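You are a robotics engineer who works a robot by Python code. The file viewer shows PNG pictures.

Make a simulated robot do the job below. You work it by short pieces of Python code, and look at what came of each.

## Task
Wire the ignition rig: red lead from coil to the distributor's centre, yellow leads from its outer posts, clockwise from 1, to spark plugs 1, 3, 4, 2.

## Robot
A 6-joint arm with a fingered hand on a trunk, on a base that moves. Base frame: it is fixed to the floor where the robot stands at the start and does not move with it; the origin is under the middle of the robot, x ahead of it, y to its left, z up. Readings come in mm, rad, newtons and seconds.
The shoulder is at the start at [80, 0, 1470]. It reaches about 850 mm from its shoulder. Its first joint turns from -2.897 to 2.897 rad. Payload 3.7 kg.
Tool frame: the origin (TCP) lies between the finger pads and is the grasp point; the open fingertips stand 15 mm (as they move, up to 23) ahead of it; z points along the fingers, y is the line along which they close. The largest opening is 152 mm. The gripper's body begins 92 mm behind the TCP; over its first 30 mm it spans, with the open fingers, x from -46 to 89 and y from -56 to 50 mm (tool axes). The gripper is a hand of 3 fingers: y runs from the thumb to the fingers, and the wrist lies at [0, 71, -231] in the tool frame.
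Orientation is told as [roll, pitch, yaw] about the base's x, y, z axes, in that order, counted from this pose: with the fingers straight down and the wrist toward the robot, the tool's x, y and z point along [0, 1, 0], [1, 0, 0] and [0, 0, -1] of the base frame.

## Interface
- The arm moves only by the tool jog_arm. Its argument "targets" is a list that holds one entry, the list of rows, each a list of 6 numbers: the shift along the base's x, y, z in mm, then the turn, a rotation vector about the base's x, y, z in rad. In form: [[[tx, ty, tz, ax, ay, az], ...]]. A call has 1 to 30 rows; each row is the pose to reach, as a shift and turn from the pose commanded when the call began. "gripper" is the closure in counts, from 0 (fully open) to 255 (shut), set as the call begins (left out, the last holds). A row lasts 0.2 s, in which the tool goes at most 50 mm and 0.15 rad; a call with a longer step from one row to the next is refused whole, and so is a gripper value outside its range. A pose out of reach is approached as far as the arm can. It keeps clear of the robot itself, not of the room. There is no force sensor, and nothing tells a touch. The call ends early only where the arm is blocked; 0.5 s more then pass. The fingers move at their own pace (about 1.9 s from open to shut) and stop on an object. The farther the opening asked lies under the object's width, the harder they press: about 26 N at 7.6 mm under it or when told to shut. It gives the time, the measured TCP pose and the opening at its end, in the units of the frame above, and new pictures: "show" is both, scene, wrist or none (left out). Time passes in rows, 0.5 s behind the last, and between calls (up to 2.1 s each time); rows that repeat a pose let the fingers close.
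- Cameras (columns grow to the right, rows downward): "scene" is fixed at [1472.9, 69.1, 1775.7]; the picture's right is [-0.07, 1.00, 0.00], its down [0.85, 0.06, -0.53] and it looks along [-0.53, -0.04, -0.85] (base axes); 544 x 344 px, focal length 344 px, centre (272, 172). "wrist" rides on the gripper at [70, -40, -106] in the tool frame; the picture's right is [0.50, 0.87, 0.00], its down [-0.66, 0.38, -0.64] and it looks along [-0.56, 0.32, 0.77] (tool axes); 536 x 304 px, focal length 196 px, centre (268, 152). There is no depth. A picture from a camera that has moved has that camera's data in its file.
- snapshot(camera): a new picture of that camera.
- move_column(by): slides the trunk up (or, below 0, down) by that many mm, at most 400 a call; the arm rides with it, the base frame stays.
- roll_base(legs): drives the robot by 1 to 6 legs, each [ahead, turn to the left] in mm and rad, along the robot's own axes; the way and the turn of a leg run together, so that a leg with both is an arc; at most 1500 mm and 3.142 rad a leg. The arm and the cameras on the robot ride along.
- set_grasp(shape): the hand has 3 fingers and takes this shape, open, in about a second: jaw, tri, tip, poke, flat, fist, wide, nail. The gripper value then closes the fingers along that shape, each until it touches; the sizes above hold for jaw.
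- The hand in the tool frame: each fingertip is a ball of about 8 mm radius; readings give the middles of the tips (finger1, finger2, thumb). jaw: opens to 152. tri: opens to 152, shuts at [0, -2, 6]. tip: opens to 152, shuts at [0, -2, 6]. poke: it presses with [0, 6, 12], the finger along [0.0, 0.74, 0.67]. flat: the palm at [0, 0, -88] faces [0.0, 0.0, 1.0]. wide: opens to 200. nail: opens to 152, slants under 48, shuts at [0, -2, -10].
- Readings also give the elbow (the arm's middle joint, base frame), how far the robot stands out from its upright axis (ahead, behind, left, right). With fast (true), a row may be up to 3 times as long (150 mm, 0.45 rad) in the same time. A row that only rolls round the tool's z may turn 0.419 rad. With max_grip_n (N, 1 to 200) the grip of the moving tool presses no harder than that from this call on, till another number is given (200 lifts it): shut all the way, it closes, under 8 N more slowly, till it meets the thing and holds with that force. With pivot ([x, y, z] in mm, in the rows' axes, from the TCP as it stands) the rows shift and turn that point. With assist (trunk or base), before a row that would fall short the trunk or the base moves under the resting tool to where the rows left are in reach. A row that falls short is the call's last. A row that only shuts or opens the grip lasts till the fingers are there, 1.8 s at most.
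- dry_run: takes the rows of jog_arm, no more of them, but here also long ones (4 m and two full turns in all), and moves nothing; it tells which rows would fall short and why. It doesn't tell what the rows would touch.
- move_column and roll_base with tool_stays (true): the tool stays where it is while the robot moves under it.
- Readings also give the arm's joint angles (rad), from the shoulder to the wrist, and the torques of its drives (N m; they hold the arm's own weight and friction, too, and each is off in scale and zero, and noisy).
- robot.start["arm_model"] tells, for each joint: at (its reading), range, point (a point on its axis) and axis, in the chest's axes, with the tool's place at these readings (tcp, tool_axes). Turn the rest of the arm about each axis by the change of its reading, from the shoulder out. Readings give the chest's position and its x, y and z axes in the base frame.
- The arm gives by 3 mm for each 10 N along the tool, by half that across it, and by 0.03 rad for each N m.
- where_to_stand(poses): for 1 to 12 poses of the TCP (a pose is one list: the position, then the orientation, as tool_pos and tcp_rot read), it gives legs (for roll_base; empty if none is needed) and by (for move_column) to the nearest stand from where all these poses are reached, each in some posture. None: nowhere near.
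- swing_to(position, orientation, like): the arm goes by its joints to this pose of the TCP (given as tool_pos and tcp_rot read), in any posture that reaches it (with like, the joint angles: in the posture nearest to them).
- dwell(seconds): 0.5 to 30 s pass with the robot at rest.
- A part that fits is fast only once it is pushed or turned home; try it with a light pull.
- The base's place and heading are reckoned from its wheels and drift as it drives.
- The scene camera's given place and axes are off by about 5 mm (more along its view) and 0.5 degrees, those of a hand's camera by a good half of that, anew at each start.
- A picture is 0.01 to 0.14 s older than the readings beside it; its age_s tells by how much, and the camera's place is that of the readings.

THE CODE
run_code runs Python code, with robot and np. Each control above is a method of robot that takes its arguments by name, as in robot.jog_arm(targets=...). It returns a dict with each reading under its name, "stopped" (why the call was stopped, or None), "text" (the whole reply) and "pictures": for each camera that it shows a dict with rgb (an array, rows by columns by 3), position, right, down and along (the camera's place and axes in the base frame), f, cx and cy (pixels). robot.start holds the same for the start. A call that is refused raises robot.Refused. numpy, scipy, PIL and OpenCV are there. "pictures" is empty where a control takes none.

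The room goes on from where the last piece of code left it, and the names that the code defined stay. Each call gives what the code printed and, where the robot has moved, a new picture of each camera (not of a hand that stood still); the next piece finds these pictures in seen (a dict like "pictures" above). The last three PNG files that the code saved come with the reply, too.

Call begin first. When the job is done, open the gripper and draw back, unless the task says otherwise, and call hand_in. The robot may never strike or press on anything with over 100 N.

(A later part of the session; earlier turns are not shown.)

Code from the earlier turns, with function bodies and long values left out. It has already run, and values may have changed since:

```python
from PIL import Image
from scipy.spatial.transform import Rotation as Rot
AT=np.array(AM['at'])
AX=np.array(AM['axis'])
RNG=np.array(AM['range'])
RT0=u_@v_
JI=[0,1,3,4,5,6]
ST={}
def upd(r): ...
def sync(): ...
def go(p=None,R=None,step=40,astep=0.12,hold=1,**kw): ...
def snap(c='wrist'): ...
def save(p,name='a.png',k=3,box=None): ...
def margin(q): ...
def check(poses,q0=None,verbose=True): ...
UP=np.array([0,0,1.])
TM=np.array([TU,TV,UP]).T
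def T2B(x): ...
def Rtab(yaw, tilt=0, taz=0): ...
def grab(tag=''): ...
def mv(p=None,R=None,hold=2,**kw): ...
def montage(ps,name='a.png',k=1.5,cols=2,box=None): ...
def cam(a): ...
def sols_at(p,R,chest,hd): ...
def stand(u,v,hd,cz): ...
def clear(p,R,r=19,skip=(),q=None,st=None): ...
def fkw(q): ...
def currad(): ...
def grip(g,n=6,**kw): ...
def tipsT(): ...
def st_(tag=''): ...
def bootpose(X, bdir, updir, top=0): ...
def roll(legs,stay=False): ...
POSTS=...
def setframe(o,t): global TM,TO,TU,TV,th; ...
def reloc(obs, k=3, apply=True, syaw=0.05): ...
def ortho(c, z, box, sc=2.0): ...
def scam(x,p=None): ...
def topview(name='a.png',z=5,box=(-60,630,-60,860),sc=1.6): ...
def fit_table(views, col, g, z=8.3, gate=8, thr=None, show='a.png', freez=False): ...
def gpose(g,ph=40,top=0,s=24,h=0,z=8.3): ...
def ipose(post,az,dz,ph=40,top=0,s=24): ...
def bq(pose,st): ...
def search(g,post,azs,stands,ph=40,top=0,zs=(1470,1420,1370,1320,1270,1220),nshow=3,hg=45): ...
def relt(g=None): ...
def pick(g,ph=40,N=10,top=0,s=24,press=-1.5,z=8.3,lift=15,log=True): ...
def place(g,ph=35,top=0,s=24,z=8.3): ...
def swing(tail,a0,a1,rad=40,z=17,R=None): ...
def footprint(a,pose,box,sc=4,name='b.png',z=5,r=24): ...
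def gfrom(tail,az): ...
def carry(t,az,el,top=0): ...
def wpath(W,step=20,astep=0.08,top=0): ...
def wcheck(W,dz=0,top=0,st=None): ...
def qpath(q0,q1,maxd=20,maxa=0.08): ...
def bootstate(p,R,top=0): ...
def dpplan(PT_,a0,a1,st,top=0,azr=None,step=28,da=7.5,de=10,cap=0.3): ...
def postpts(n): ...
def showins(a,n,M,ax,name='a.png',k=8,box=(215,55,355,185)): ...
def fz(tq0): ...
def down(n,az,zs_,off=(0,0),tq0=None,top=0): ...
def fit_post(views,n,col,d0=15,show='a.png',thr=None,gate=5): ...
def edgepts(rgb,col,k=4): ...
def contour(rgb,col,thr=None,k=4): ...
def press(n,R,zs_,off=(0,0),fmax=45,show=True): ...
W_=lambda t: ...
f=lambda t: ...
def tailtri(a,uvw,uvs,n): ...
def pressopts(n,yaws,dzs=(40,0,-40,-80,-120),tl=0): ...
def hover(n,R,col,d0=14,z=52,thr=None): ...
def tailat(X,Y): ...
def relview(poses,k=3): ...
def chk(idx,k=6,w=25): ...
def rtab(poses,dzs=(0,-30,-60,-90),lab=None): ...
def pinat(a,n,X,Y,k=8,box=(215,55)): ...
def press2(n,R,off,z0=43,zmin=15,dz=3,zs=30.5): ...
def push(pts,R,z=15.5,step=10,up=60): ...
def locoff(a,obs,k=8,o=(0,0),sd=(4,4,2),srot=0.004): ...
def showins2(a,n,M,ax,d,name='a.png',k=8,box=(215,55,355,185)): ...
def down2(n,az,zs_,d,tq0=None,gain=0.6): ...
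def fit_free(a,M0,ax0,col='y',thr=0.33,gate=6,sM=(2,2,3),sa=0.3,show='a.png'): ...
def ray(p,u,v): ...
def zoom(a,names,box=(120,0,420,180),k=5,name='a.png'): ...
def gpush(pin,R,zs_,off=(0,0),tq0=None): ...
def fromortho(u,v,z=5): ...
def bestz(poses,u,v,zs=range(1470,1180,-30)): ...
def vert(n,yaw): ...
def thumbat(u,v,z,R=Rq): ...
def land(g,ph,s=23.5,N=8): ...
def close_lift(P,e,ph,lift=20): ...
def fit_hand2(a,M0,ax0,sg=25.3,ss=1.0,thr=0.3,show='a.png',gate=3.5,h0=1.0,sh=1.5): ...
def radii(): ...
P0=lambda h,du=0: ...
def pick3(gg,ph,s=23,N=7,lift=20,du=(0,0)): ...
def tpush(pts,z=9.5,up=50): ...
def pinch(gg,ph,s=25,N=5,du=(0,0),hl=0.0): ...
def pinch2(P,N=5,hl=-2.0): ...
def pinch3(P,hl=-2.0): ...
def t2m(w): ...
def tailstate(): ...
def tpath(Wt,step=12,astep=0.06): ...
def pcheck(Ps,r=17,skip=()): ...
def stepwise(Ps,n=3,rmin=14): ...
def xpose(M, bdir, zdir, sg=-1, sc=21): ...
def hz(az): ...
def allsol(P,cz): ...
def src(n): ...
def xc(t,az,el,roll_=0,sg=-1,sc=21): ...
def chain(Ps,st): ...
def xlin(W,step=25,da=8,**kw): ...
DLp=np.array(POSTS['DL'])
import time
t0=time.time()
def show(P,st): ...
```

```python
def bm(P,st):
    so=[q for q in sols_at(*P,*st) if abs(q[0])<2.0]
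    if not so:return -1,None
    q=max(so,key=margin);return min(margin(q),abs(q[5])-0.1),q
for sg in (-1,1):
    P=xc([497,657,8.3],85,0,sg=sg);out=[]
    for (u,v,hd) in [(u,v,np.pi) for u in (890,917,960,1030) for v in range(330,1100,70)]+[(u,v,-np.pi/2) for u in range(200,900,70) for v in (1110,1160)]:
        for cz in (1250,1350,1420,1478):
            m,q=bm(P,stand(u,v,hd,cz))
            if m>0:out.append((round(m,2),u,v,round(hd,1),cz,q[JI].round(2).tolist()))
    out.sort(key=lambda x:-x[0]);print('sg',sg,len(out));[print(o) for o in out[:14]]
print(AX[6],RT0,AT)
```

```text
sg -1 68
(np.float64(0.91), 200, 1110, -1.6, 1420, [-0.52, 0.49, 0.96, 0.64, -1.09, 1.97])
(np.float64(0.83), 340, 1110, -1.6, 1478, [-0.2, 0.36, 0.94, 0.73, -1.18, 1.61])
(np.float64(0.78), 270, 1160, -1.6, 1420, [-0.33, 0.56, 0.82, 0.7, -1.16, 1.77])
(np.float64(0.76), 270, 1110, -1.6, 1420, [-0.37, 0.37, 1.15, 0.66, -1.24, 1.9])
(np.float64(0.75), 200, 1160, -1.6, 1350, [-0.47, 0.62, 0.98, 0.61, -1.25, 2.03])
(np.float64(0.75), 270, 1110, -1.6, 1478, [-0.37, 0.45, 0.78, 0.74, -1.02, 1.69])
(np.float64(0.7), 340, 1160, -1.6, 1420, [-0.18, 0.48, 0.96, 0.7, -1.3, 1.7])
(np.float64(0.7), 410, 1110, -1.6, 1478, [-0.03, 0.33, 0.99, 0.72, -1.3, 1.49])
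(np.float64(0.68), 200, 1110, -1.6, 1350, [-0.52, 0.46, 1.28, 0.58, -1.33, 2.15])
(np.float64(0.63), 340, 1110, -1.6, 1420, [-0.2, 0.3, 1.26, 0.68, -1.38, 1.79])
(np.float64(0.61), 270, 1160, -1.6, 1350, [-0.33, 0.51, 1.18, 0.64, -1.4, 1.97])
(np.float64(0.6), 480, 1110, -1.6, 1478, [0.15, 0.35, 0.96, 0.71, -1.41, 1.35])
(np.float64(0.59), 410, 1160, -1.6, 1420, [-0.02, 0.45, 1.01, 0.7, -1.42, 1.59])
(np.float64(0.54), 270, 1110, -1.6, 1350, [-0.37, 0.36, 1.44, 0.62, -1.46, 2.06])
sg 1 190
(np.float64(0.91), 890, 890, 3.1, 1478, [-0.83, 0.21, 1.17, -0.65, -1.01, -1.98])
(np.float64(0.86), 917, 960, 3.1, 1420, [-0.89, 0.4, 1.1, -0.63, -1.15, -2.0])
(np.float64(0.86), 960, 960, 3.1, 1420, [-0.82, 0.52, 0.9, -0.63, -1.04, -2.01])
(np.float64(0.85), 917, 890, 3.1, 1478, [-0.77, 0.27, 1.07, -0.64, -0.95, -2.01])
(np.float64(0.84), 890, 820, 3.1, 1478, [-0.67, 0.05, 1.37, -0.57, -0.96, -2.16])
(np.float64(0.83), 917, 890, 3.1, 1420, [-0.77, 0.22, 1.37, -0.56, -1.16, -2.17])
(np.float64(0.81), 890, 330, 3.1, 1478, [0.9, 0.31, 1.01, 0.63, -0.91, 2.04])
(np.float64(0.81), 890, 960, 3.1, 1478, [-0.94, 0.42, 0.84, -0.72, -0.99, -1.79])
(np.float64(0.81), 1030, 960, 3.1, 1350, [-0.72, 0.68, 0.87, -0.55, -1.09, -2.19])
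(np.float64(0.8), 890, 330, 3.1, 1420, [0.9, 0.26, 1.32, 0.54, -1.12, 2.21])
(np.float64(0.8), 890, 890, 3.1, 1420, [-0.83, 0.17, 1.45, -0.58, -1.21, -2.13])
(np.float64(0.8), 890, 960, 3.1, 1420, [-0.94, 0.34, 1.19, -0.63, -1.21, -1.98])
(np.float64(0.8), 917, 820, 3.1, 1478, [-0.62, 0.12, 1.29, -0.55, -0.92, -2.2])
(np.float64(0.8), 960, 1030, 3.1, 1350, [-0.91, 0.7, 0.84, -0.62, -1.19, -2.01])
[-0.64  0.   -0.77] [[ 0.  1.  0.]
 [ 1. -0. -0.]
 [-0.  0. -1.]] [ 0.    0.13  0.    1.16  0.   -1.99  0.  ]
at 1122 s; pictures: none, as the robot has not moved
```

```python
for sg in (1,-1):
  for sc in (21,26):
    for az in (10,20,30,40):
        print('sg',sg,'sc',sc,'az',az,[clear(*xc(DLp+[0,0,d],az,90,sg=sg,sc=sc),22,skip=('DL',))[:3] for d in (10,-10,-16,-21)])
STS=[(u,v,np.pi) for u in (900,960,1030) for v in range(260,1100,70)]+[(u,v,-np.pi/2) for u in range(200,900,70) for v in (1110,1160)]+[(u,v,-2.3) for u,v in ((820,1020),(870,960),(760,1070),(880,1070))]
for sg in (1,-1):
  for az in (20,35):
    out=[]
    for (u,v,hd) in STS:
        for cz in (1100,1200,1280,1350,1420,1478):
            st=stand(u,v,hd,cz)
            m1,q1=bm(xc([497,657,8.3],85,0,sg=sg),st);m2,q2=bm(xc(DLp+[0,0,0],az,90,sg=sg),st)
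            if m2>0:out.append((round(float(min(m1,m2)),2),round(float(m1),2),round(float(m2),2),u,v,round(hd,1),cz,None if q1 is None else q1[JI].round(2).tolist(),q2[JI].round(2).tolist()))
    out.sort(key=lambda x:(-x[0],-x[2]));print('sg',sg,az,len(out));[print(o) for o in out[:6]]
```

```text
sg 1 sc 21 az 10 [(0.1, 'DF', 5), (-9.8, 'cap', 5), (-15.8, 'cap', 5), (-16.9, 'cap', 5)]
sg 1 sc 21 az 20 [(5.1, 'DC', 0), (-9.8, 'cap', 5), (-11.0, 'cap', 5), (-15.9, 'cap', 4)]
sg 1 sc 21 az 30 [(6.8, 'DC', 0), (-5.5, 'cap', 5), (-10.9, 'cap', 4), (-15.5, 'cap', 4)]
sg 1 sc 21 az 40 [(1.4, 'coil', 38), (-4.9, 'cap', 4), (-10.7, 'cap', 4), (-12.0, 'cap', 2)]
sg 1 sc 26 az 10 [(0.1, 'DF', 5), (-8.8, 'cap', 7), (-10.8, 'cap', 5), (-15.8, 'cap', 5)]
sg 1 sc 26 az 20 [(5.1, 'DC', 0), (-4.8, 'cap', 5), (-10.8, 'cap', 5), (-11.0, 'cap', 5)]
sg 1 sc 26 az 30 [(6.8, 'DC', 0), (-2.9, 'cap', 5), (-5.9, 'cap', 4), (-10.9, 'cap', 4)]
sg 1 sc 26 az 40 [(1.4, 'coil', 38), (0.1, 'cap', 4), (-5.9, 'cap', 4), (-10.7, 'cap', 4)]
sg -1 sc 21 az 10 [(0.6, 'DC', 25), (0.4, 'DF', 29), (-5.5, 'DF', 29), (-9.3, 'DF', 29)]
sg -1 sc 21 az 20 [(3.8, 'DC', 24), (2.5, 'DF', 28), (-2.1, 'DF', 28), (-3.8, 'DF', 28)]
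sg -1 sc 21 az 30 [(5.8, 'DC', 24), (5.5, 'cap', 14), (1.4, 'cap', 13), (-2.3, 'cap', 13)]
sg -1 sc 21 az 40 [(8.3, 'DC', 24), (5.5, 'cap', 14), (1.1, 'cap', 13), (-2.7, 'cap', 13)]
sg -1 sc 26 az 10 [(0.6, 'DC', 25), (0.6, 'DC', 25), (-0.6, 'DF', 29), (-5.5, 'DF', 29)]
sg -1 sc 26 az 20 [(3.8, 'DC', 24), (3.8, 'DC', 24), (1.6, 'DF', 28), (-2.1, 'DF', 28)]
sg -1 sc 26 az 30 [(5.8, 'DC', 24), (5.8, 'DC', 24), (4.9, 'cap', 14), (1.4, 'cap', 13)]
sg -1 sc 26 az 40 [(8.3, 'DC', 24), (8.3, 'DC', 24), (4.9, 'cap', 14), (1.1, 'cap', 13)]
sg 1 20 189
(0.66, 0.69, 0.66, 900, 820, 3.1, 1420, [-0.65, 0.04, 1.6, -0.5, -1.14, -2.31], [-0.91, 0.35, 0.7, -1.73, -1.31, 0.55])
(0.62, 0.92, 0.62, 900, 260, 3.1, 1420, [0.98, 0.49, 0.95, 0.62, -1.05, 2.04], [0.9, 0.32, 0.75, 2.24, -0.73, 2.33])
(0.59, 0.59, 0.63, 900, 890, 3.1, 1350, [-0.81, 0.19, 1.68, -0.53, -1.41, -2.29], [-1.02, 0.43, 0.87, -1.63, -1.37, 0.28])
(0.59, 0.59, 0.61, 870, 960, -2.3, 1350, [0.01, 0.21, 1.66, -0.54, -1.42, -2.26], [-0.19, 0.46, 0.81, -1.63, -1.39, 0.3])
(0.56, 0.56, 0.74, 900, 820, 3.1, 1350, [-0.65, 0.06, 1.85, -0.46, -1.38, -2.44], [-0.91, 0.21, 1.21, -1.62, -1.27, 0.16])
(0.51, 0.51, 0.57, 1030, 890, 3.1, 1280, [-0.6, 0.53, 1.41, -0.43, -1.38, -2.5], [-0.79, 0.72, 0.61, -1.68, -1.15, 0.27])
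sg 1 35 217
(0.69, 0.69, 0.83, 900, 820, 3.1, 1420, [-0.65, 0.04, 1.6, -0.5, -1.14, -2.31], [-0.76, 0.18, 0.96, -1.92, -0.93, 0.55])
(0.65, 0.65, 0.8, 960, 890, 3.1, 1350, [-0.7, 0.32, 1.49, -0.49, -1.31, -2.35], [-0.79, 0.4, 0.91, -1.78, -0.9, 0.33])
(0.61, 0.61, 0.61, 960, 820, 3.1, 1420, [-0.55, 0.2, 1.41, -0.45, -1.06, -2.39], [-0.65, 0.38, 0.64, -2.09, -0.89, 0.74])
(0.6, 0.6, 0.74, 900, 960, 3.1, 1350, [-0.92, 0.35, 1.44, -0.58, -1.41, -2.15], [-1.0, 0.48, 0.77, -1.73, -1.11, 0.35])
(0.59, 0.59, 0.92, 870, 960, -2.3, 1350, [0.01, 0.21, 1.66, -0.54, -1.42, -2.26], [-0.08, 0.27, 1.12, -1.68, -1.02, 0.21])
(0.59, 0.59, 0.9, 900, 890, 3.1, 1350, [-0.81, 0.19, 1.68, -0.53, -1.41, -2.29], [-0.9, 0.25, 1.15, -1.68, -1.0, 0.2])
sg -1 20 236
(0.42, 0.51, 0.42, 410, 1110, -1.6, 1420, [-0.03, 0.27, 1.3, 0.69, -1.5, 1.66], [-0.38, 0.48, 0.45, -2.01, -1.05, -2.39])
(0.4, 0.4, 0.58, 480, 1110, -1.6, 1420, [0.15, 0.29, 1.28, 0.7, -1.61, 1.52], [-0.19, 0.35, 0.69, -2.09, -0.86, -2.42])
(0.38, 0.48, 0.38, 340, 1160, -1.6, 1350, [-0.18, 0.45, 1.28, 0.67, -1.53, 1.88], [-0.48, 0.67, 0.42, -1.86, -1.08, -2.58])
(0.33, 0.54, 0.33, 270, 1110, -1.6, 1350, [-0.37, 0.36, 1.44, 0.62, -1.46, 2.06], [-0.67, 0.62, 0.51, -1.74, -1.23, -2.67])
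(0.31, 0.31, 0.59, 550, 1110, -1.6, 1420, [0.32, 0.34, 1.19, 0.68, -1.69, 1.36], [0.0, 0.32, 0.75, -2.27, -0.71, -2.31])
(0.3, 0.31, 0.3, 690, 1110, -1.6, 1420, [0.61, 0.62, 0.72, 0.6, -1.7, 1.02], [0.38, 0.49, 0.44, 0.24, 0.66, 1.38])
sg -1 35 216
(0.53, 0.59, 0.53, 410, 1160, -1.6, 1420, [-0.02, 0.45, 1.01, 0.7, -1.42, 1.59], [-0.26, 0.41, 0.6, -2.33, -0.75, -2.23])
(0.52, 0.63, 0.52, 340, 1110, -1.6, 1420, [-0.2, 0.3, 1.26, 0.68, -1.38, 1.79], [-0.49, 0.29, 0.79, -2.04, -0.87, -2.48])
(0.51, 0.51, 0.57, 410, 1110, -1.6, 1420, [-0.03, 0.27, 1.3, 0.69, -1.5, 1.66], [-0.3, 0.19, 0.95, -2.16, -0.69, -2.43])
(0.42, 0.44, 0.42, 550, 1160, -1.6, 1420, [0.29, 0.53, 0.87, 0.68, -1.57, 1.31], [0.13, 0.35, 0.69, 0.26, 0.54, 1.35])
(0.4, 0.4, 0.43, 480, 1110, -1.6, 1420, [0.15, 0.29, 1.28, 0.7, -1.61, 1.52], [-0.08, 0.14, 1.02, -2.42, -0.53, -2.22])
(0.37, 0.37, 0.42, 410, 1160, -1.6, 1350, [-0.02, 0.43, 1.32, 0.7, -1.64, 1.77], [-0.26, 0.24, 1.16, 1.29, 0.54, 0.32])
at 1122 s; pictures: none, as the robot has not moved
```

```python
ST2=[(u,v,np.pi) for u in (890,930,990,1050) for v in range(560,1250,60)]
for baz in (85,75,65,55):
  for az in (30,40):
    out=[]
    for (u,v,hd) in ST2:
        for cz in (1280,1350,1420,1478):
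            st=stand(u,v,hd,cz)
            m1,q1=bm(xc([497,657,8.3],baz,0),st);m2,q2=bm(xc(DLp+[0,0,0],az,90),st)
            if m2>0 and m1>0:out.append((round(float(min(m1,m2)),2),round(float(m1),2),round(float(m2),2),u,v,round(hd,1),cz,q1[JI].round(2).tolist(),q2[JI].round(2).tolist()))
    out.sort(key=lambda x:(-x[0],-x[2]));print('boot az',baz,'ins',az,len(out));[print('  ',o) for o in out[:4]]
```

```text
boot az 85 ins 30 7
   (0.17, 0.17, 0.65, 890, 920, 3.1, 1420, [-0.62, 0.66, 0.64, 0.45, -1.84, 0.7], [-0.63, 0.35, 0.7, 2.21, -0.77, -0.8])
   (0.14, 0.14, 0.62, 930, 860, 3.1, 1420, [-0.47, 0.68, 0.59, 0.36, -1.87, 0.55], [-0.43, 0.37, 0.66, 2.04, -0.93, -0.7])
   (0.12, 0.12, 0.79, 990, 860, 3.1, 1350, [-0.42, 0.94, 0.32, 0.33, -1.88, 0.51], [-0.37, 0.44, 0.85, 1.81, -0.89, -0.36])
   (0.07, 0.07, 0.42, 890, 740, 3.1, 1478, [-0.24, 0.39, 0.89, 0.23, -1.94, 0.34], [-0.1, 0.3, 0.46, 1.91, -1.26, -0.86])
boot az 85 ins 40 4
   (0.17, 0.17, 0.5, 890, 920, 3.1, 1420, [-0.62, 0.66, 0.64, 0.45, -1.84, 0.7], [-0.52, 0.44, 0.54, 2.0, -1.01, -0.72])
   (0.12, 0.12, 0.58, 990, 860, 3.1, 1350, [-0.42, 0.94, 0.32, 0.33, -1.88, 0.51], [-0.28, 0.57, 0.61, 1.76, -1.15, -0.43])
   (0.05, 0.05, 0.68, 890, 980, 3.1, 1350, [-0.71, 0.75, 0.74, 0.52, -1.96, 0.88], [-0.65, 0.38, 0.94, 1.82, -0.78, -0.35])
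   (0.03, 0.03, 0.54, 890, 1040, 3.1, 1280, [-0.79, 0.94, 0.62, 0.57, -1.98, 1.0], [-0.75, 0.46, 1.09, 1.6, -0.64, -0.04])
boot az 75 ins 30 10
   (0.2, 0.2, 0.65, 890, 920, 3.1, 1420, [-0.59, 0.62, 0.72, 0.52, -1.8, 0.85], [-0.63, 0.35, 0.7, 2.21, -0.77, -0.8])
   (0.16, 0.16, 0.62, 930, 860, 3.1, 1420, [-0.44, 0.65, 0.66, 0.45, -1.85, 0.7], [-0.43, 0.37, 0.66, 2.04, -0.93, -0.7])
   (0.1, 0.1, 0.79, 990, 860, 3.1, 1350, [-0.39, 0.87, 0.47, 0.43, -1.91, 0.68], [-0.37, 0.44, 0.85, 1.81, -0.89, -0.36])
   (0.1, 0.1, 0.42, 890, 740, 3.1, 1478, [-0.21, 0.38, 0.9, 0.31, -1.91, 0.48], [-0.1, 0.3, 0.46, 1.91, -1.26, -0.86])
boot az 75 ins 40 7
   (0.2, 0.2, 0.5, 890, 920, 3.1, 1420, [-0.59, 0.62, 0.72, 0.52, -1.8, 0.85], [-0.52, 0.44, 0.54, 2.0, -1.01, -0.72])
   (0.1, 0.1, 0.58, 990, 860, 3.1, 1350, [-0.39, 0.87, 0.47, 0.43, -1.91, 0.68], [-0.28, 0.57, 0.61, 1.76, -1.15, -0.43])
   (0.09, 0.09, 0.68, 890, 980, 3.1, 1350, [-0.69, 0.71, 0.82, 0.59, -1.92, 1.04], [-0.65, 0.38, 0.94, 1.82, -0.78, -0.35])
   (0.07, 0.07, 0.54, 890, 1040, 3.1, 1280, [-0.78, 0.88, 0.74, 0.64, -1.94, 1.17], [-0.75, 0.46, 1.09, 1.6, -0.64, -0.04])
boot az 65 ins 30 15
   (0.29, 0.29, 0.34, 930, 1040, 3.1, 1280, [-0.71, 1.07, 0.33, 0.63, -1.7, 1.13], [-0.79, 0.55, 0.93, 1.76, -0.44, -0.21])
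   (0.28, 0.28, 0.51, 930, 980, 3.1, 1350, [-0.62, 0.86, 0.51, 0.6, -1.72, 1.04], [-0.69, 0.48, 0.78, 2.05, -0.61, -0.56])
   (0.25, 0.25, 0.65, 890, 920, 3.1, 1420, [-0.57, 0.57, 0.8, 0.59, -1.76, 1.0], [-0.63, 0.35, 0.7, 2.21, -0.77, -0.8])
   (0.2, 0.2, 0.62, 930, 860, 3.1, 1420, [-0.42, 0.61, 0.73, 0.52, -1.81, 0.85], [-0.43, 0.37, 0.66, 2.04, -0.93, -0.7])
boot az 65 ins 40 12
   (0.29, 0.29, 0.61, 930, 1040, 3.1, 1280, [-0.71, 1.07, 0.33, 0.63, -1.7, 1.13], [-0.7, 0.59, 0.86, 1.71, -0.71, -0.19])
   (0.28, 0.28, 0.62, 930, 980, 3.1, 1350, [-0.62, 0.86, 0.51, 0.6, -1.72, 1.04], [-0.59, 0.55, 0.66, 1.9, -0.87, -0.49])
   (0.25, 0.25, 0.5, 890, 920, 3.1, 1420, [-0.57, 0.57, 0.8, 0.59, -1.76, 1.0], [-0.52, 0.44, 0.54, 2.0, -1.01, -0.72])
   (0.15, 0.15, 0.68, 890, 980, 3.1, 1350, [-0.67, 0.66, 0.91, 0.64, -1.86, 1.2], [-0.65, 0.38, 0.94, 1.82, -0.78, -0.35])
boot az 55 ins 30 21
   (0.42, 0.43, 0.42, 890, 1040, 3.1, 1350, [-0.75, 0.82, 0.59, 0.68, -1.58, 1.3], [-0.85, 0.55, 0.65, 2.32, -0.52, -0.82])
   (0.3, 0.3, 0.65, 890, 920, 3.1, 1420, [-0.55, 0.52, 0.89, 0.64, -1.71, 1.15], [-0.63, 0.35, 0.7, 2.21, -0.77, -0.8])
   (0.3, 0.3, 0.51, 930, 980, 3.1, 1350, [-0.61, 0.78, 0.68, 0.65, -1.7, 1.22], [-0.69, 0.48, 0.78, 2.05, -0.61, -0.56])
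   (0.28, 0.28, 0.34, 930, 1040, 3.1, 1280, [-0.7, 0.93, 0.62, 0.68, -1.73, 1.36], [-0.79, 0.55, 0.93, 1.76, -0.44, -0.21])
boot az 55 ins 40 18
   (0.43, 0.43, 0.54, 890, 1040, 3.1, 1350, [-0.75, 0.82, 0.59, 0.68, -1.58, 1.3], [-0.75, 0.59, 0.58, 2.05, -0.74, -0.62])
   (0.3, 0.3, 0.62, 930, 980, 3.1, 1350, [-0.61, 0.78, 0.68, 0.65, -1.7, 1.22], [-0.59, 0.55, 0.66, 1.9, -0.87, -0.49])
   (0.3, 0.3, 0.5, 890, 920, 3.1, 1420, [-0.55, 0.52, 0.89, 0.64, -1.71, 1.15], [-0.52, 0.44, 0.54, 2.0, -1.01, -0.72])
   (0.28, 0.28, 0.61, 930, 1040, 3.1, 1280, [-0.7, 0.93, 0.62, 0.68, -1.73, 1.36], [-0.7, 0.59, 0.86, 1.71, -0.71, -0.19])
at 1122 s; pictures: none, as the robot has not moved
```

```python
Rq=Rtab(0.0)
mv(T2B([540,620,110]),Rq,gripper=90,hold=5)
tp=np.array(ST['r']['fingertips']);print(tp)
a=grab();Image.fromarray(ortho(cam(a),4,(430,590,520,800),5)).save('a.png')
print(check([(thumbat(529,600,9.5,Rq),Rq),(thumbat(495,600,9.5,Rq),Rq)]))
print(clear(thumbat(495,600,9.5,Rq),Rq,currad(),skip=('table',)))
```

```text
[[ 48.7  28.7   6.5]
 [-48.5  29.    5.6]
 [  0.  -57.9   5.4]]
ok; min margin 0.54 end [ 0.9   0.15  0.    1.72  0.53 -1.41  2.28]
[array([ 0.98,  0.09,  0.  ,  1.79,  0.57, -1.46,  2.22]), array([ 0.9 ,  0.15,  0.  ,  1.72,  0.53, -1.41,  2.28])]
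(34.4, 'plate', 25)
at 1124 s; pictures: scene, wrist, a.png
```

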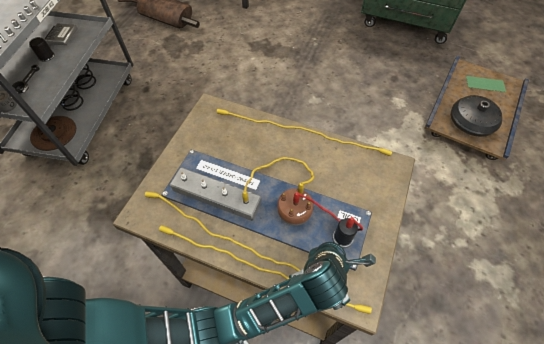

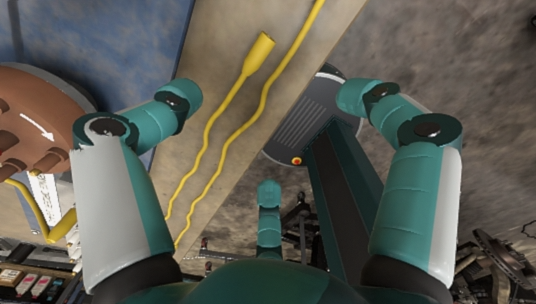

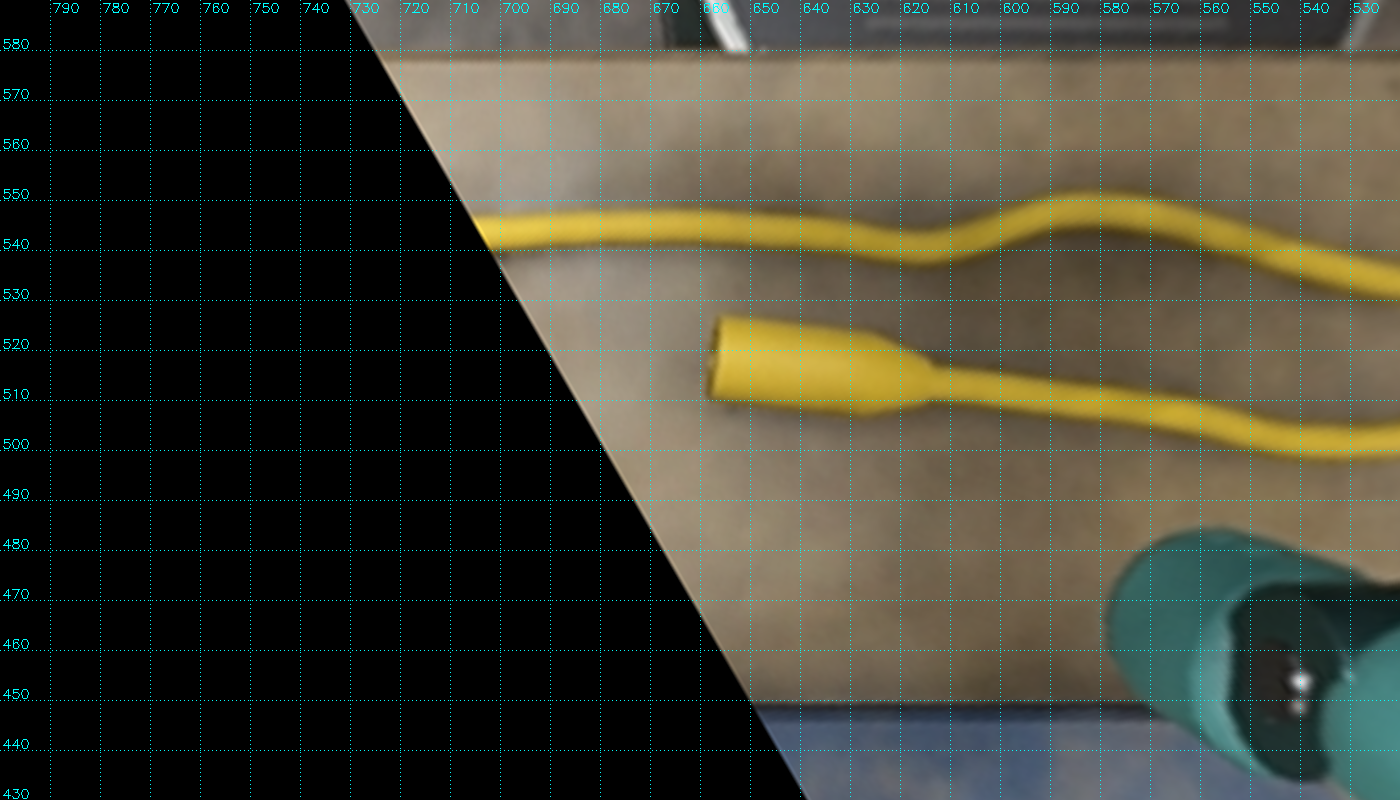

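```python
tpush([(529,592),(501,592)])
mv(T2B([535,640,110]),Rq,hold=3)
a=grab();Image.fromarray(ortho(cam(a),4,(430,590,520,800),5)).save('a.png')
```

```text
down [529.9 590.8   8.4]
end [501.3 593.8   9.1]
at 1133 s; pictures: scene, wrist, a.png
```

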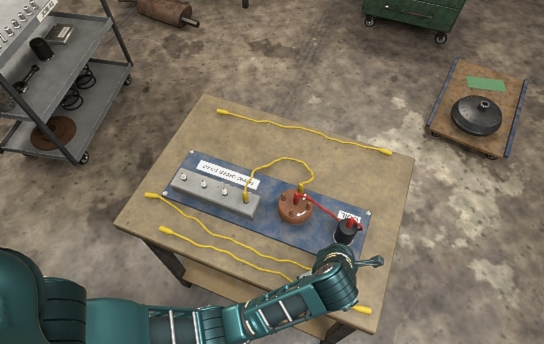

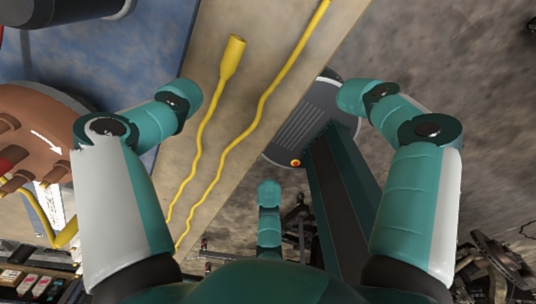

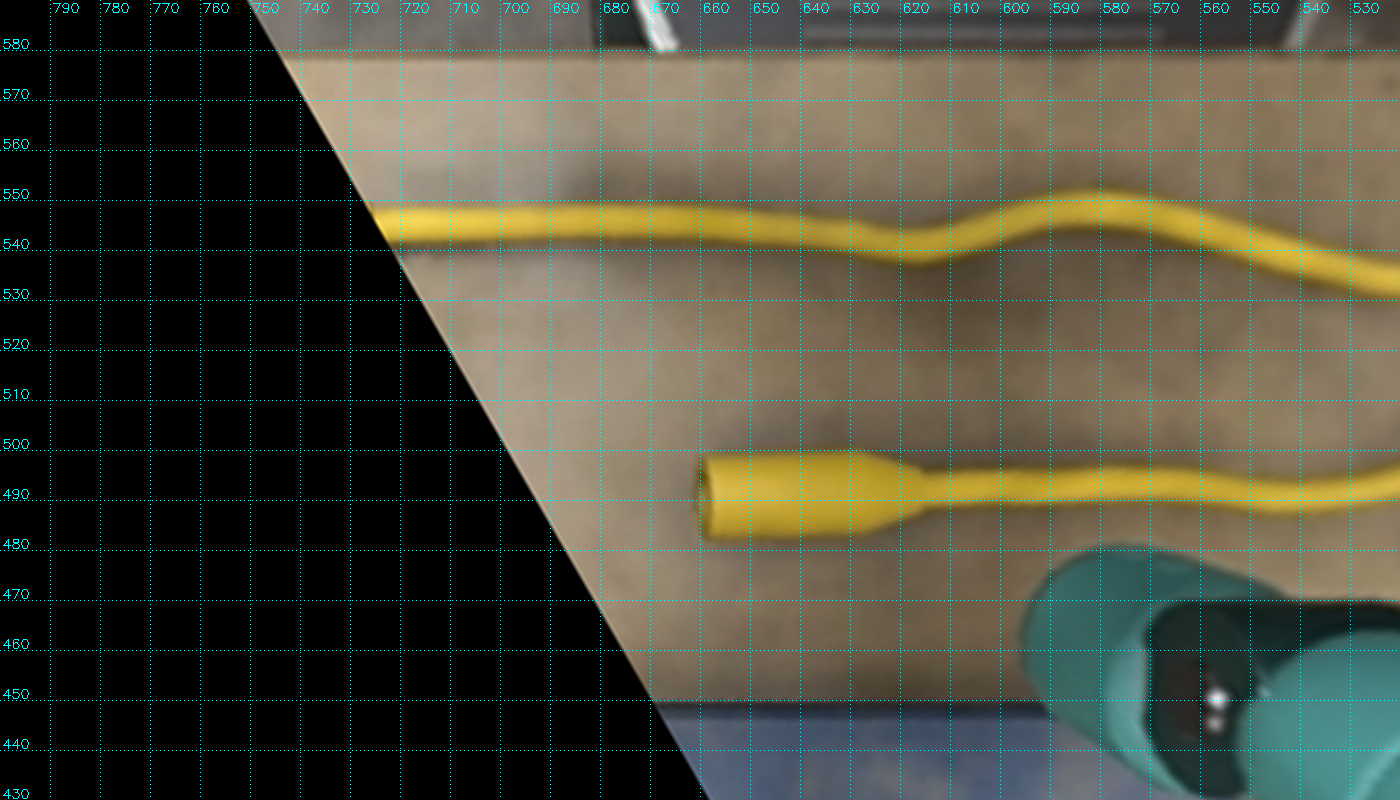

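```python
g=fit_table([a],'y',(491,660,91),show=None)
X=lambda h,g=g,sg=1,sc=23:xc([g[0],g[1],8.3+h],g[2],0,sg=sg,sc=sc)
mv(*X(30),gripper=172,hold=5);st_()
a=grab();g=fit_table([a],'y',g,show='a.png')
footprint(a,X(0,g),(440,560,580,720),6,r=33)
```

```text
boot at [490.37 659.44] z 8.3 az 92.4 n [117] rms 0.22
 cmd-meas [-0.37  3.17 -5.11] gap 48.7 tipsT [[511.9, 661.0, 42.7], [514.9, 605.4, 42.9], [463.9, 631.9, 43.2]] tool [[26.8, 16.7, 6.1], [-28.9, 17.2, 6.1], [-0.1, -32.6, 5.7]] tq [-0.28, 8.4, -0.32, 3.55, 0.49, 0.31, -0.01]
boot at [489.81 659.55] z 8.3 az 91.6 n [128] rms 0.41
at 1135 s; pictures: scene, wrist, a.png, b.png
```

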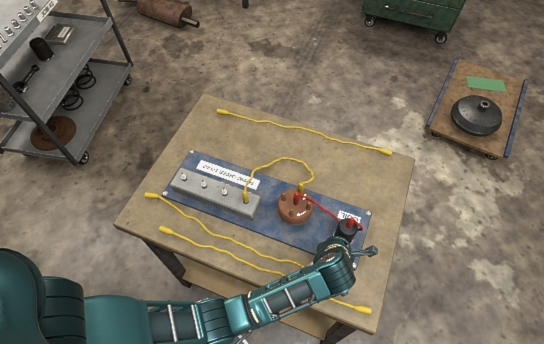

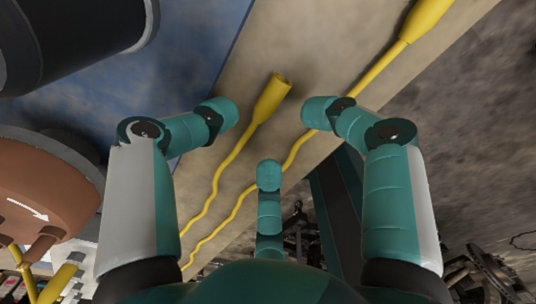

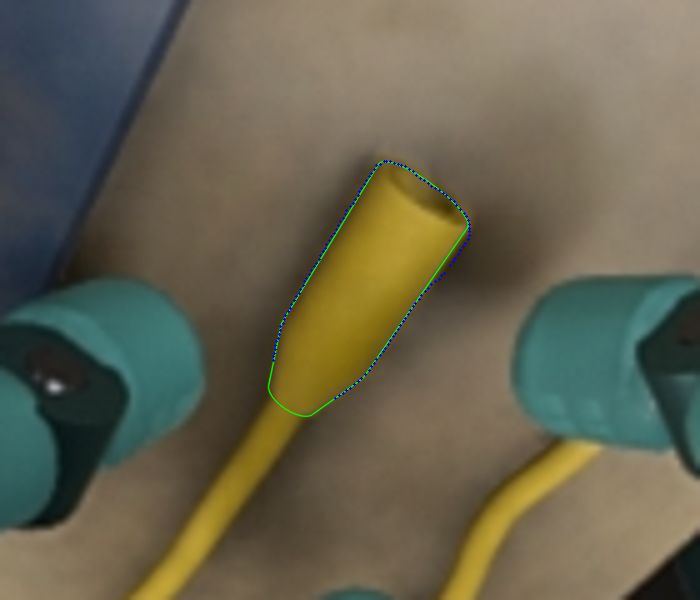

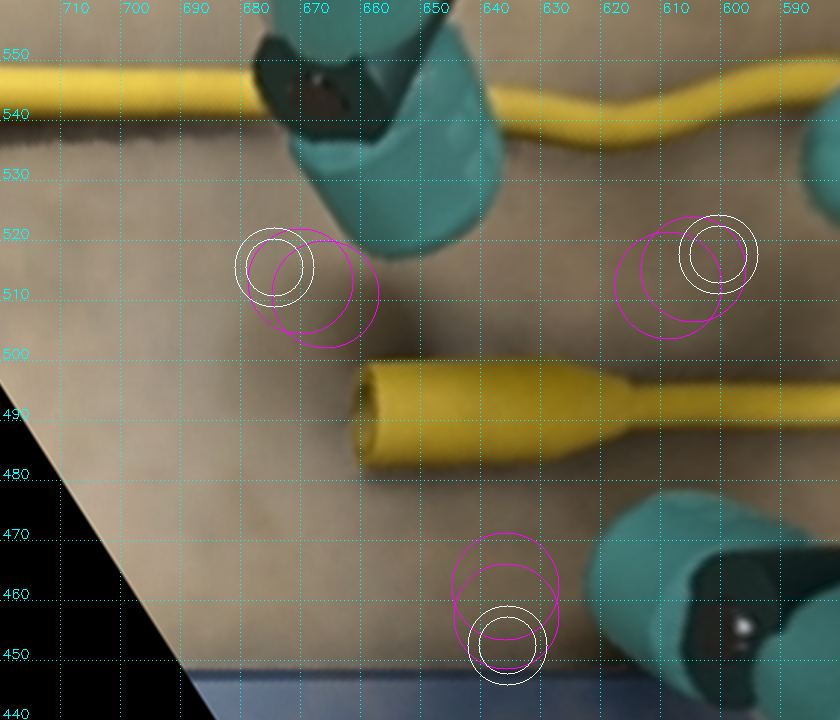

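```python
def xdown(g,sg,sc,hs=(14,5,0.3)):
    cor=np.zeros(3)
    for h in hs:
        p,R=xc([g[0],g[1],8.3+h],g[2],0,sg=sg,sc=sc)
        mv(p+cor,R,hold=3,step=5);e=p-ST['p']
        print('h',h,'err',(e@TM).round(1),'tips z',tipsT()[:,2].round(1))
        if h>2:cor+=0.7*e
    return cor
grip(182,2)
cor=xdown(g,1,24)
a0=grab();st_()
L=[a0]
for F in (2.5,5):
    go(gripper=255,max_grip_n=F,hold=3);st_(str(F));L.append(grab())
montage(L,'a.png',4,3,(200,80,340,210))
```

```text
h 14 err [-0.1  1.8 -1. ] tips z [22.1 23.  23.4]
h 5 err [ 1.2 -2.1 -0. ] tips z [12.1 13.  13.4]
h 0.3 err [-2.2 -0.   0.4] tips z [7.  7.2 8.3]
 cmd-meas [-1.43 -0.24 -0.32] gap 43.4 tipsT [[512.1, 660.9, 7.0], [513.4, 611.1, 7.2], [466.5, 635.3, 8.3]] tool [[24.8, 15.4, 6.8], [-25.0, 15.4, 6.4], [0.4, -30.9, 5.4]] tq [-0.35, 7.53, -0.18, 3.16, 0.43, 0.27, -0.01]
2.5 cmd-meas [-1.65 -0.23 -0.62] gap 22.2 tipsT [[508.3, 655.5, 8.2], [506.5, 621.4, 6.6], [477.1, 634.2, 8.5]] tool [[19.5, 11.2, 5.9], [-14.5, 8.6, 7.3], [-1.0, -20.5, 5.5]] tq [-0.21, 7.67, -0.32, 3.01, 0.37, 0.28, -0.04]
5 cmd-meas [-1.49 -0.37 -0.32] gap 20.5 tipsT [[506.3, 651.2, 7.7], [504.6, 624.4, 8.4], [476.9, 634.3, 8.2]] tool [[15.1, 9.3, 6.0], [-11.6, 6.9, 5.3], [-1.0, -20.5, 5.5]] tq [0.01, 7.97, -0.23, 3.45, 0.28, 0.31, -0.06]
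at 1142 s; pictures: scene, wrist, a.png
```

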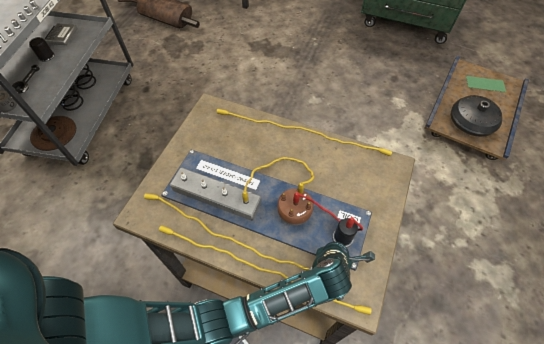

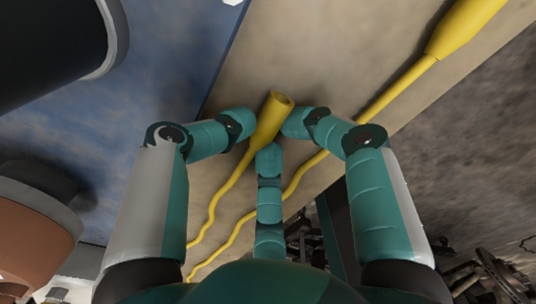

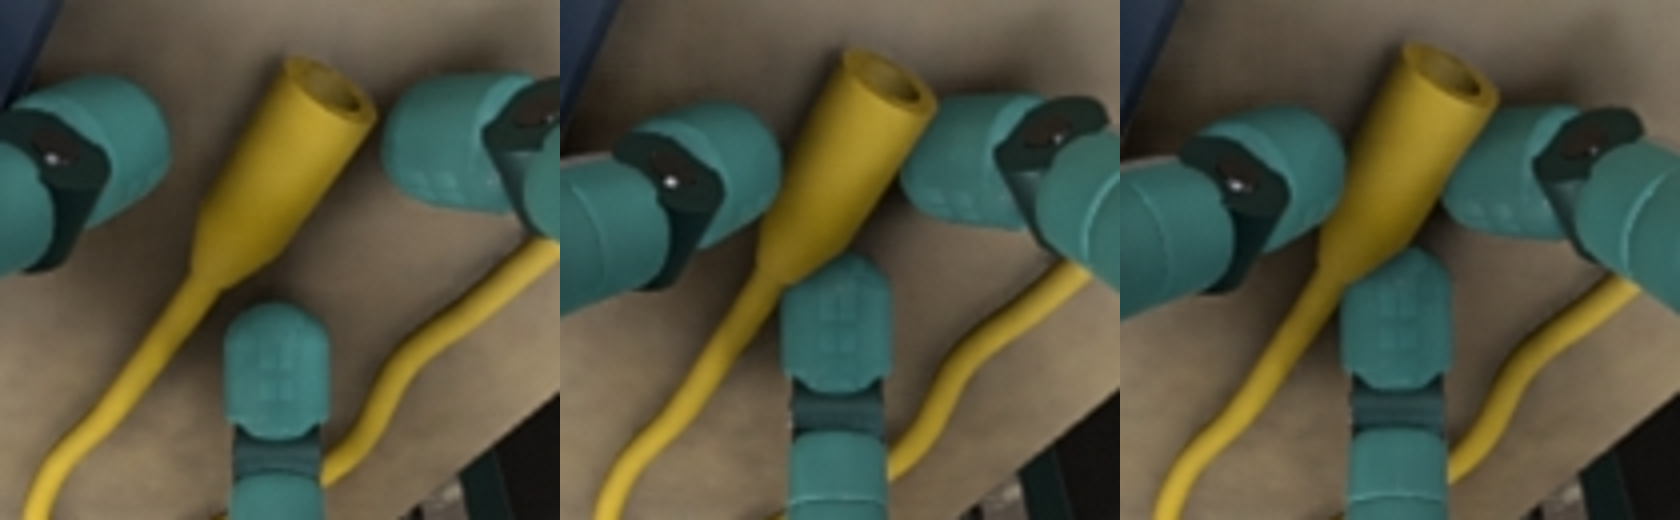

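```python
L=[]
mv(ST['cp']+UP*5,hold=1,step=3);st_('up');L.append(grab())
for F in (8,12):
    go(gripper=255,max_grip_n=F,hold=3);st_(str(F));L.append(grab())
montage(L,'a.png',4,3,(200,80,340,210))
```

```text
up cmd-meas [-0.41 -0.38  0.28] gap 20.5 tipsT [[505.2, 651.2, 12.1], [503.5, 624.4, 12.8], [475.9, 634.3, 12.6]] tool [[15.1, 9.3, 6.0], [-11.6, 6.9, 5.3], [-1.0, -20.5, 5.5]] tq [-0.32, 8.74, -0.28, 4.02, 0.42, 0.28, 0.01]
8 cmd-meas [-0.17 -0.71  0.08] gap 19.8 tipsT [[503.0, 647.9, 15.4], [501.8, 625.9, 13.5], [475.4, 636.1, 11.6]] tool [[11.5, 7.2, 2.9], [-10.4, 5.4, 4.8], [0.5, -20.7, 6.7]] tq [-0.09, 8.57, -0.29, 3.66, 0.5, 0.31, -0.05]
12 cmd-meas [-0.2  -0.62  0.18] gap 19.3 tipsT [[502.2, 645.9, 15.1], [502.7, 626.5, 14.7], [475.4, 636.1, 11.5]] tool [[9.7, 6.3, 3.1], [-9.7, 6.3, 3.5], [0.5, -20.7, 6.7]] tq [-0.14, 8.53, -0.25, 3.69, 0.5, 0.33, -0.03]
at 1145 s; pictures: scene, wrist, a.png
```

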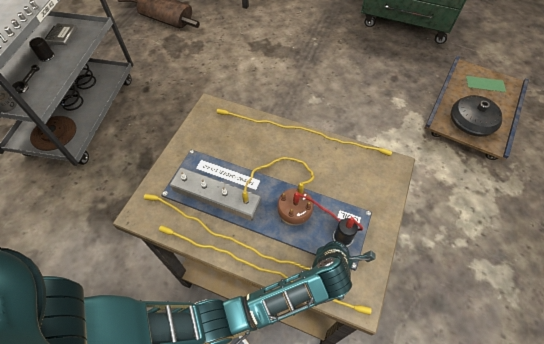

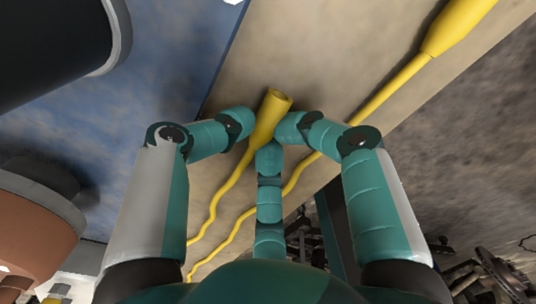

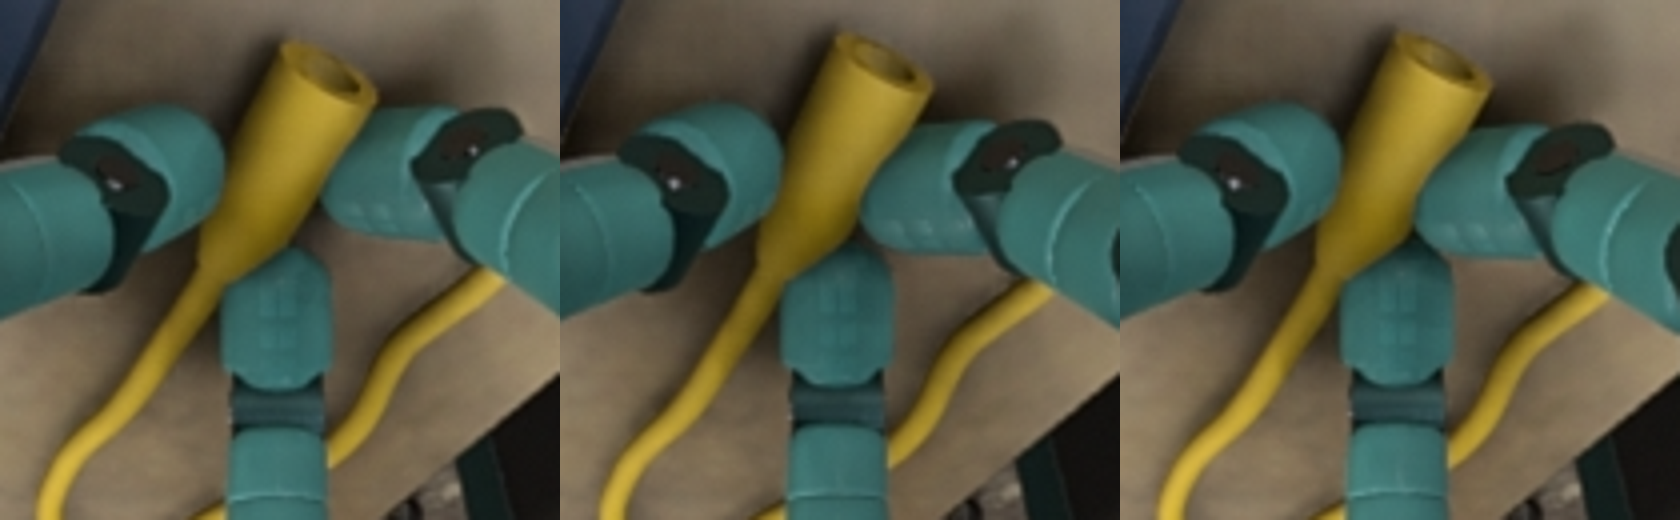

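```python
grip(180,3,max_grip_n=200);mv(ST['cp']+UP*60,hold=2,step=15)
r=upd(robot.set_grasp(shape='nail'));sync();print(r['fingertips'],r['finger_gap'])
L=[]
for gv in (150,175,190,205,220,235,255):
    grip(gv,4);print(gv,ST['r']['finger_gap'],ST['r']['fingertips']);L.append(grab())
montage([L[i] for i in (0,2,4,6)],'a.png',2.5,2,(120,50,420,304))
```

```text
[[71.4, 42.2, 5.8], [-71.8, 40.7, 5.7], [-0.3, -82.6, 5.9]] 140.4
150 61.7 [[34.7, 19.8, 0.7], [-34.2, 20.5, -0.3], [0.5, -40.3, -0.9]]
175 48.5 [[26.7, 16.5, -10.4], [-27.6, 16.6, -8.2], [-0.5, -31.9, -9.3]]
190 38.3 [[23.0, 12.8, -9.9], [-23.7, 14.5, -9.8], [0.1, -27.4, -10.6]]
205 29.5 [[20.0, 12.4, -11.0], [-20.2, 11.4, -9.8], [0.5, -24.0, -9.8]]
220 20.8 [[16.6, 8.6, -9.9], [-16.5, 8.5, -9.6], [-0.1, -19.4, -8.9]]
235 11.5 [[13.0, 7.6, -9.0], [-12.5, 6.4, -10.6], [0.1, -14.4, -9.9]]
255 0.0 [[5.5, 2.5, -10.7], [-5.2, 3.0, -9.8], [0.4, -5.6, -10.6]]
at 1162 s; pictures: scene, wrist, a.png
```

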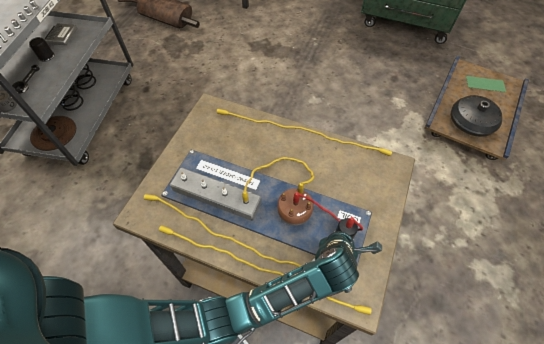

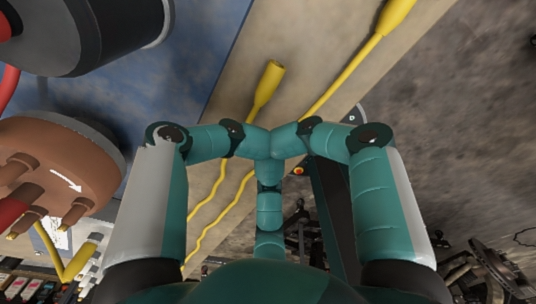

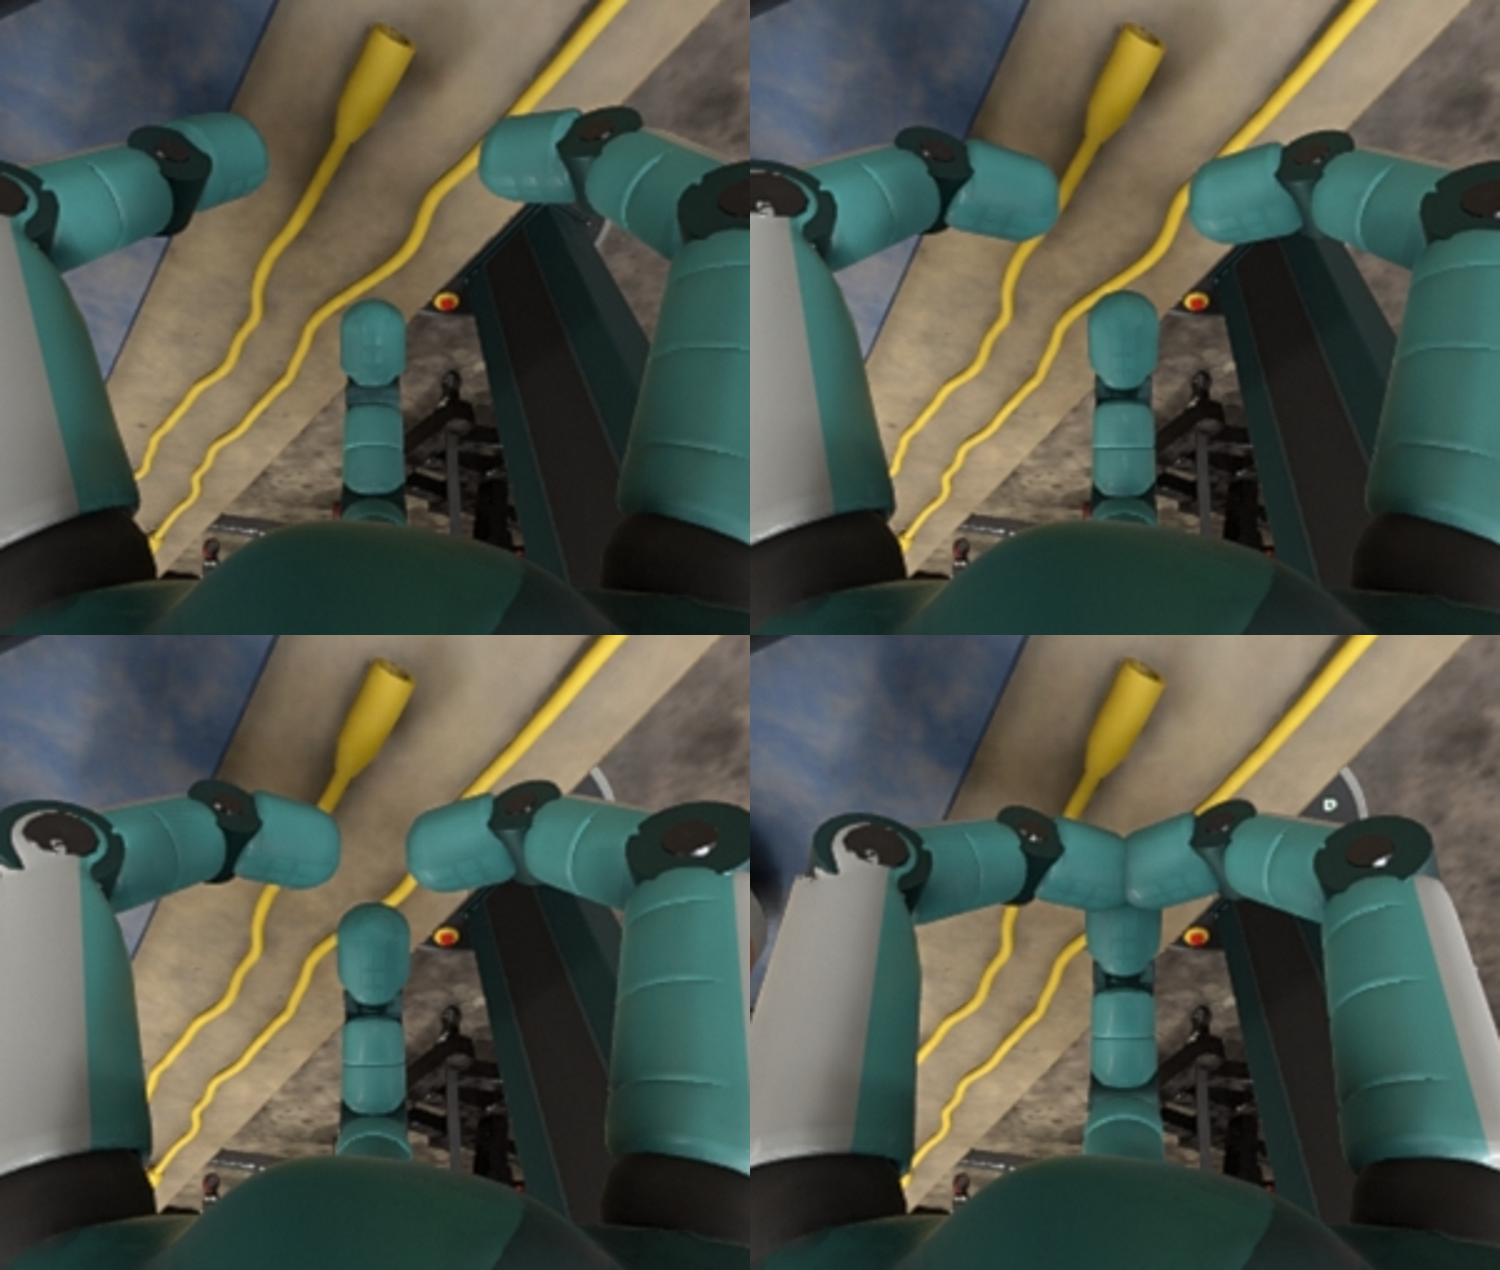

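```python
r=upd(robot.set_grasp(shape='jaw'));sync()
grip(182,6,max_grip_n=200)
mv(*xc([490,660,8.3+30],91,0,sg=1,sc=24),hold=4)
a=grab();g=fit_table([a],'y',(489,660,91),show='b.png')
cor=xdown(g,1,24,hs=(14,5,0.0))
L=[grab()]
for F in (2.5,4.5):
    go(gripper=255,max_grip_n=F,hold=3);st_(str(F));L.append(grab())
mv(ST['cp']+UP*8,hold=1,step=3);st_('up');L.append(grab())
montage(L,'a.png',3,4,(200,80,340,210))
```

```text
boot at [487.08 663.  ] z 8.3 az 94.5 n [132] rms 0.42
h 14 err [ 0.8 -0.5 -0. ] tips z [21.8 21.9 21.9]
h 5 err [-0.3  1.4  0.6] tips z [12.2 12.3 12.3]
h 0.0 err [ 0.3 -0.3 -0.1] tips z [7.9 7.9 8. ]
2.5 cmd-meas [0.59 0.71 0.1 ] gap 20.7 tipsT [[502.3, 657.2, 8.1], [503.3, 625.7, 8.4], [475.1, 637.5, 7.9]] tool [[17.1, 10.2, 6.0], [-14.4, 8.8, 5.8], [-0.5, -18.4, 6.2]] tq [-0.04, 7.81, -0.45, 3.35, 0.37, 0.18, -0.01]
4.5 cmd-meas [0.46 0.77 0.3 ] gap 20.7 tipsT [[501.5, 656.4, 9.0], [502.8, 627.0, 9.0], [475.2, 637.4, 7.7]] tool [[16.4, 9.2, 4.9], [-13.0, 8.3, 5.0], [-0.5, -18.4, 6.2]] tq [-0.01, 8.28, -0.25, 3.26, 0.31, 0.15, -0.01]
up cmd-meas [ 1.22 -1.95  0.3 ] gap 21.0 tipsT [[500.7, 659.1, 17.0], [501.6, 628.9, 16.2], [474.5, 640.1, 15.7]] tool [[16.4, 9.2, 4.9], [-13.8, 7.8, 5.8], [-0.5, -18.4, 6.2]] tq [-0.13, 9.12, -0.17, 3.51, 0.51, 0.31, -0.02]
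at 1175 s; pictures: scene, wrist, b.png, a.png
```

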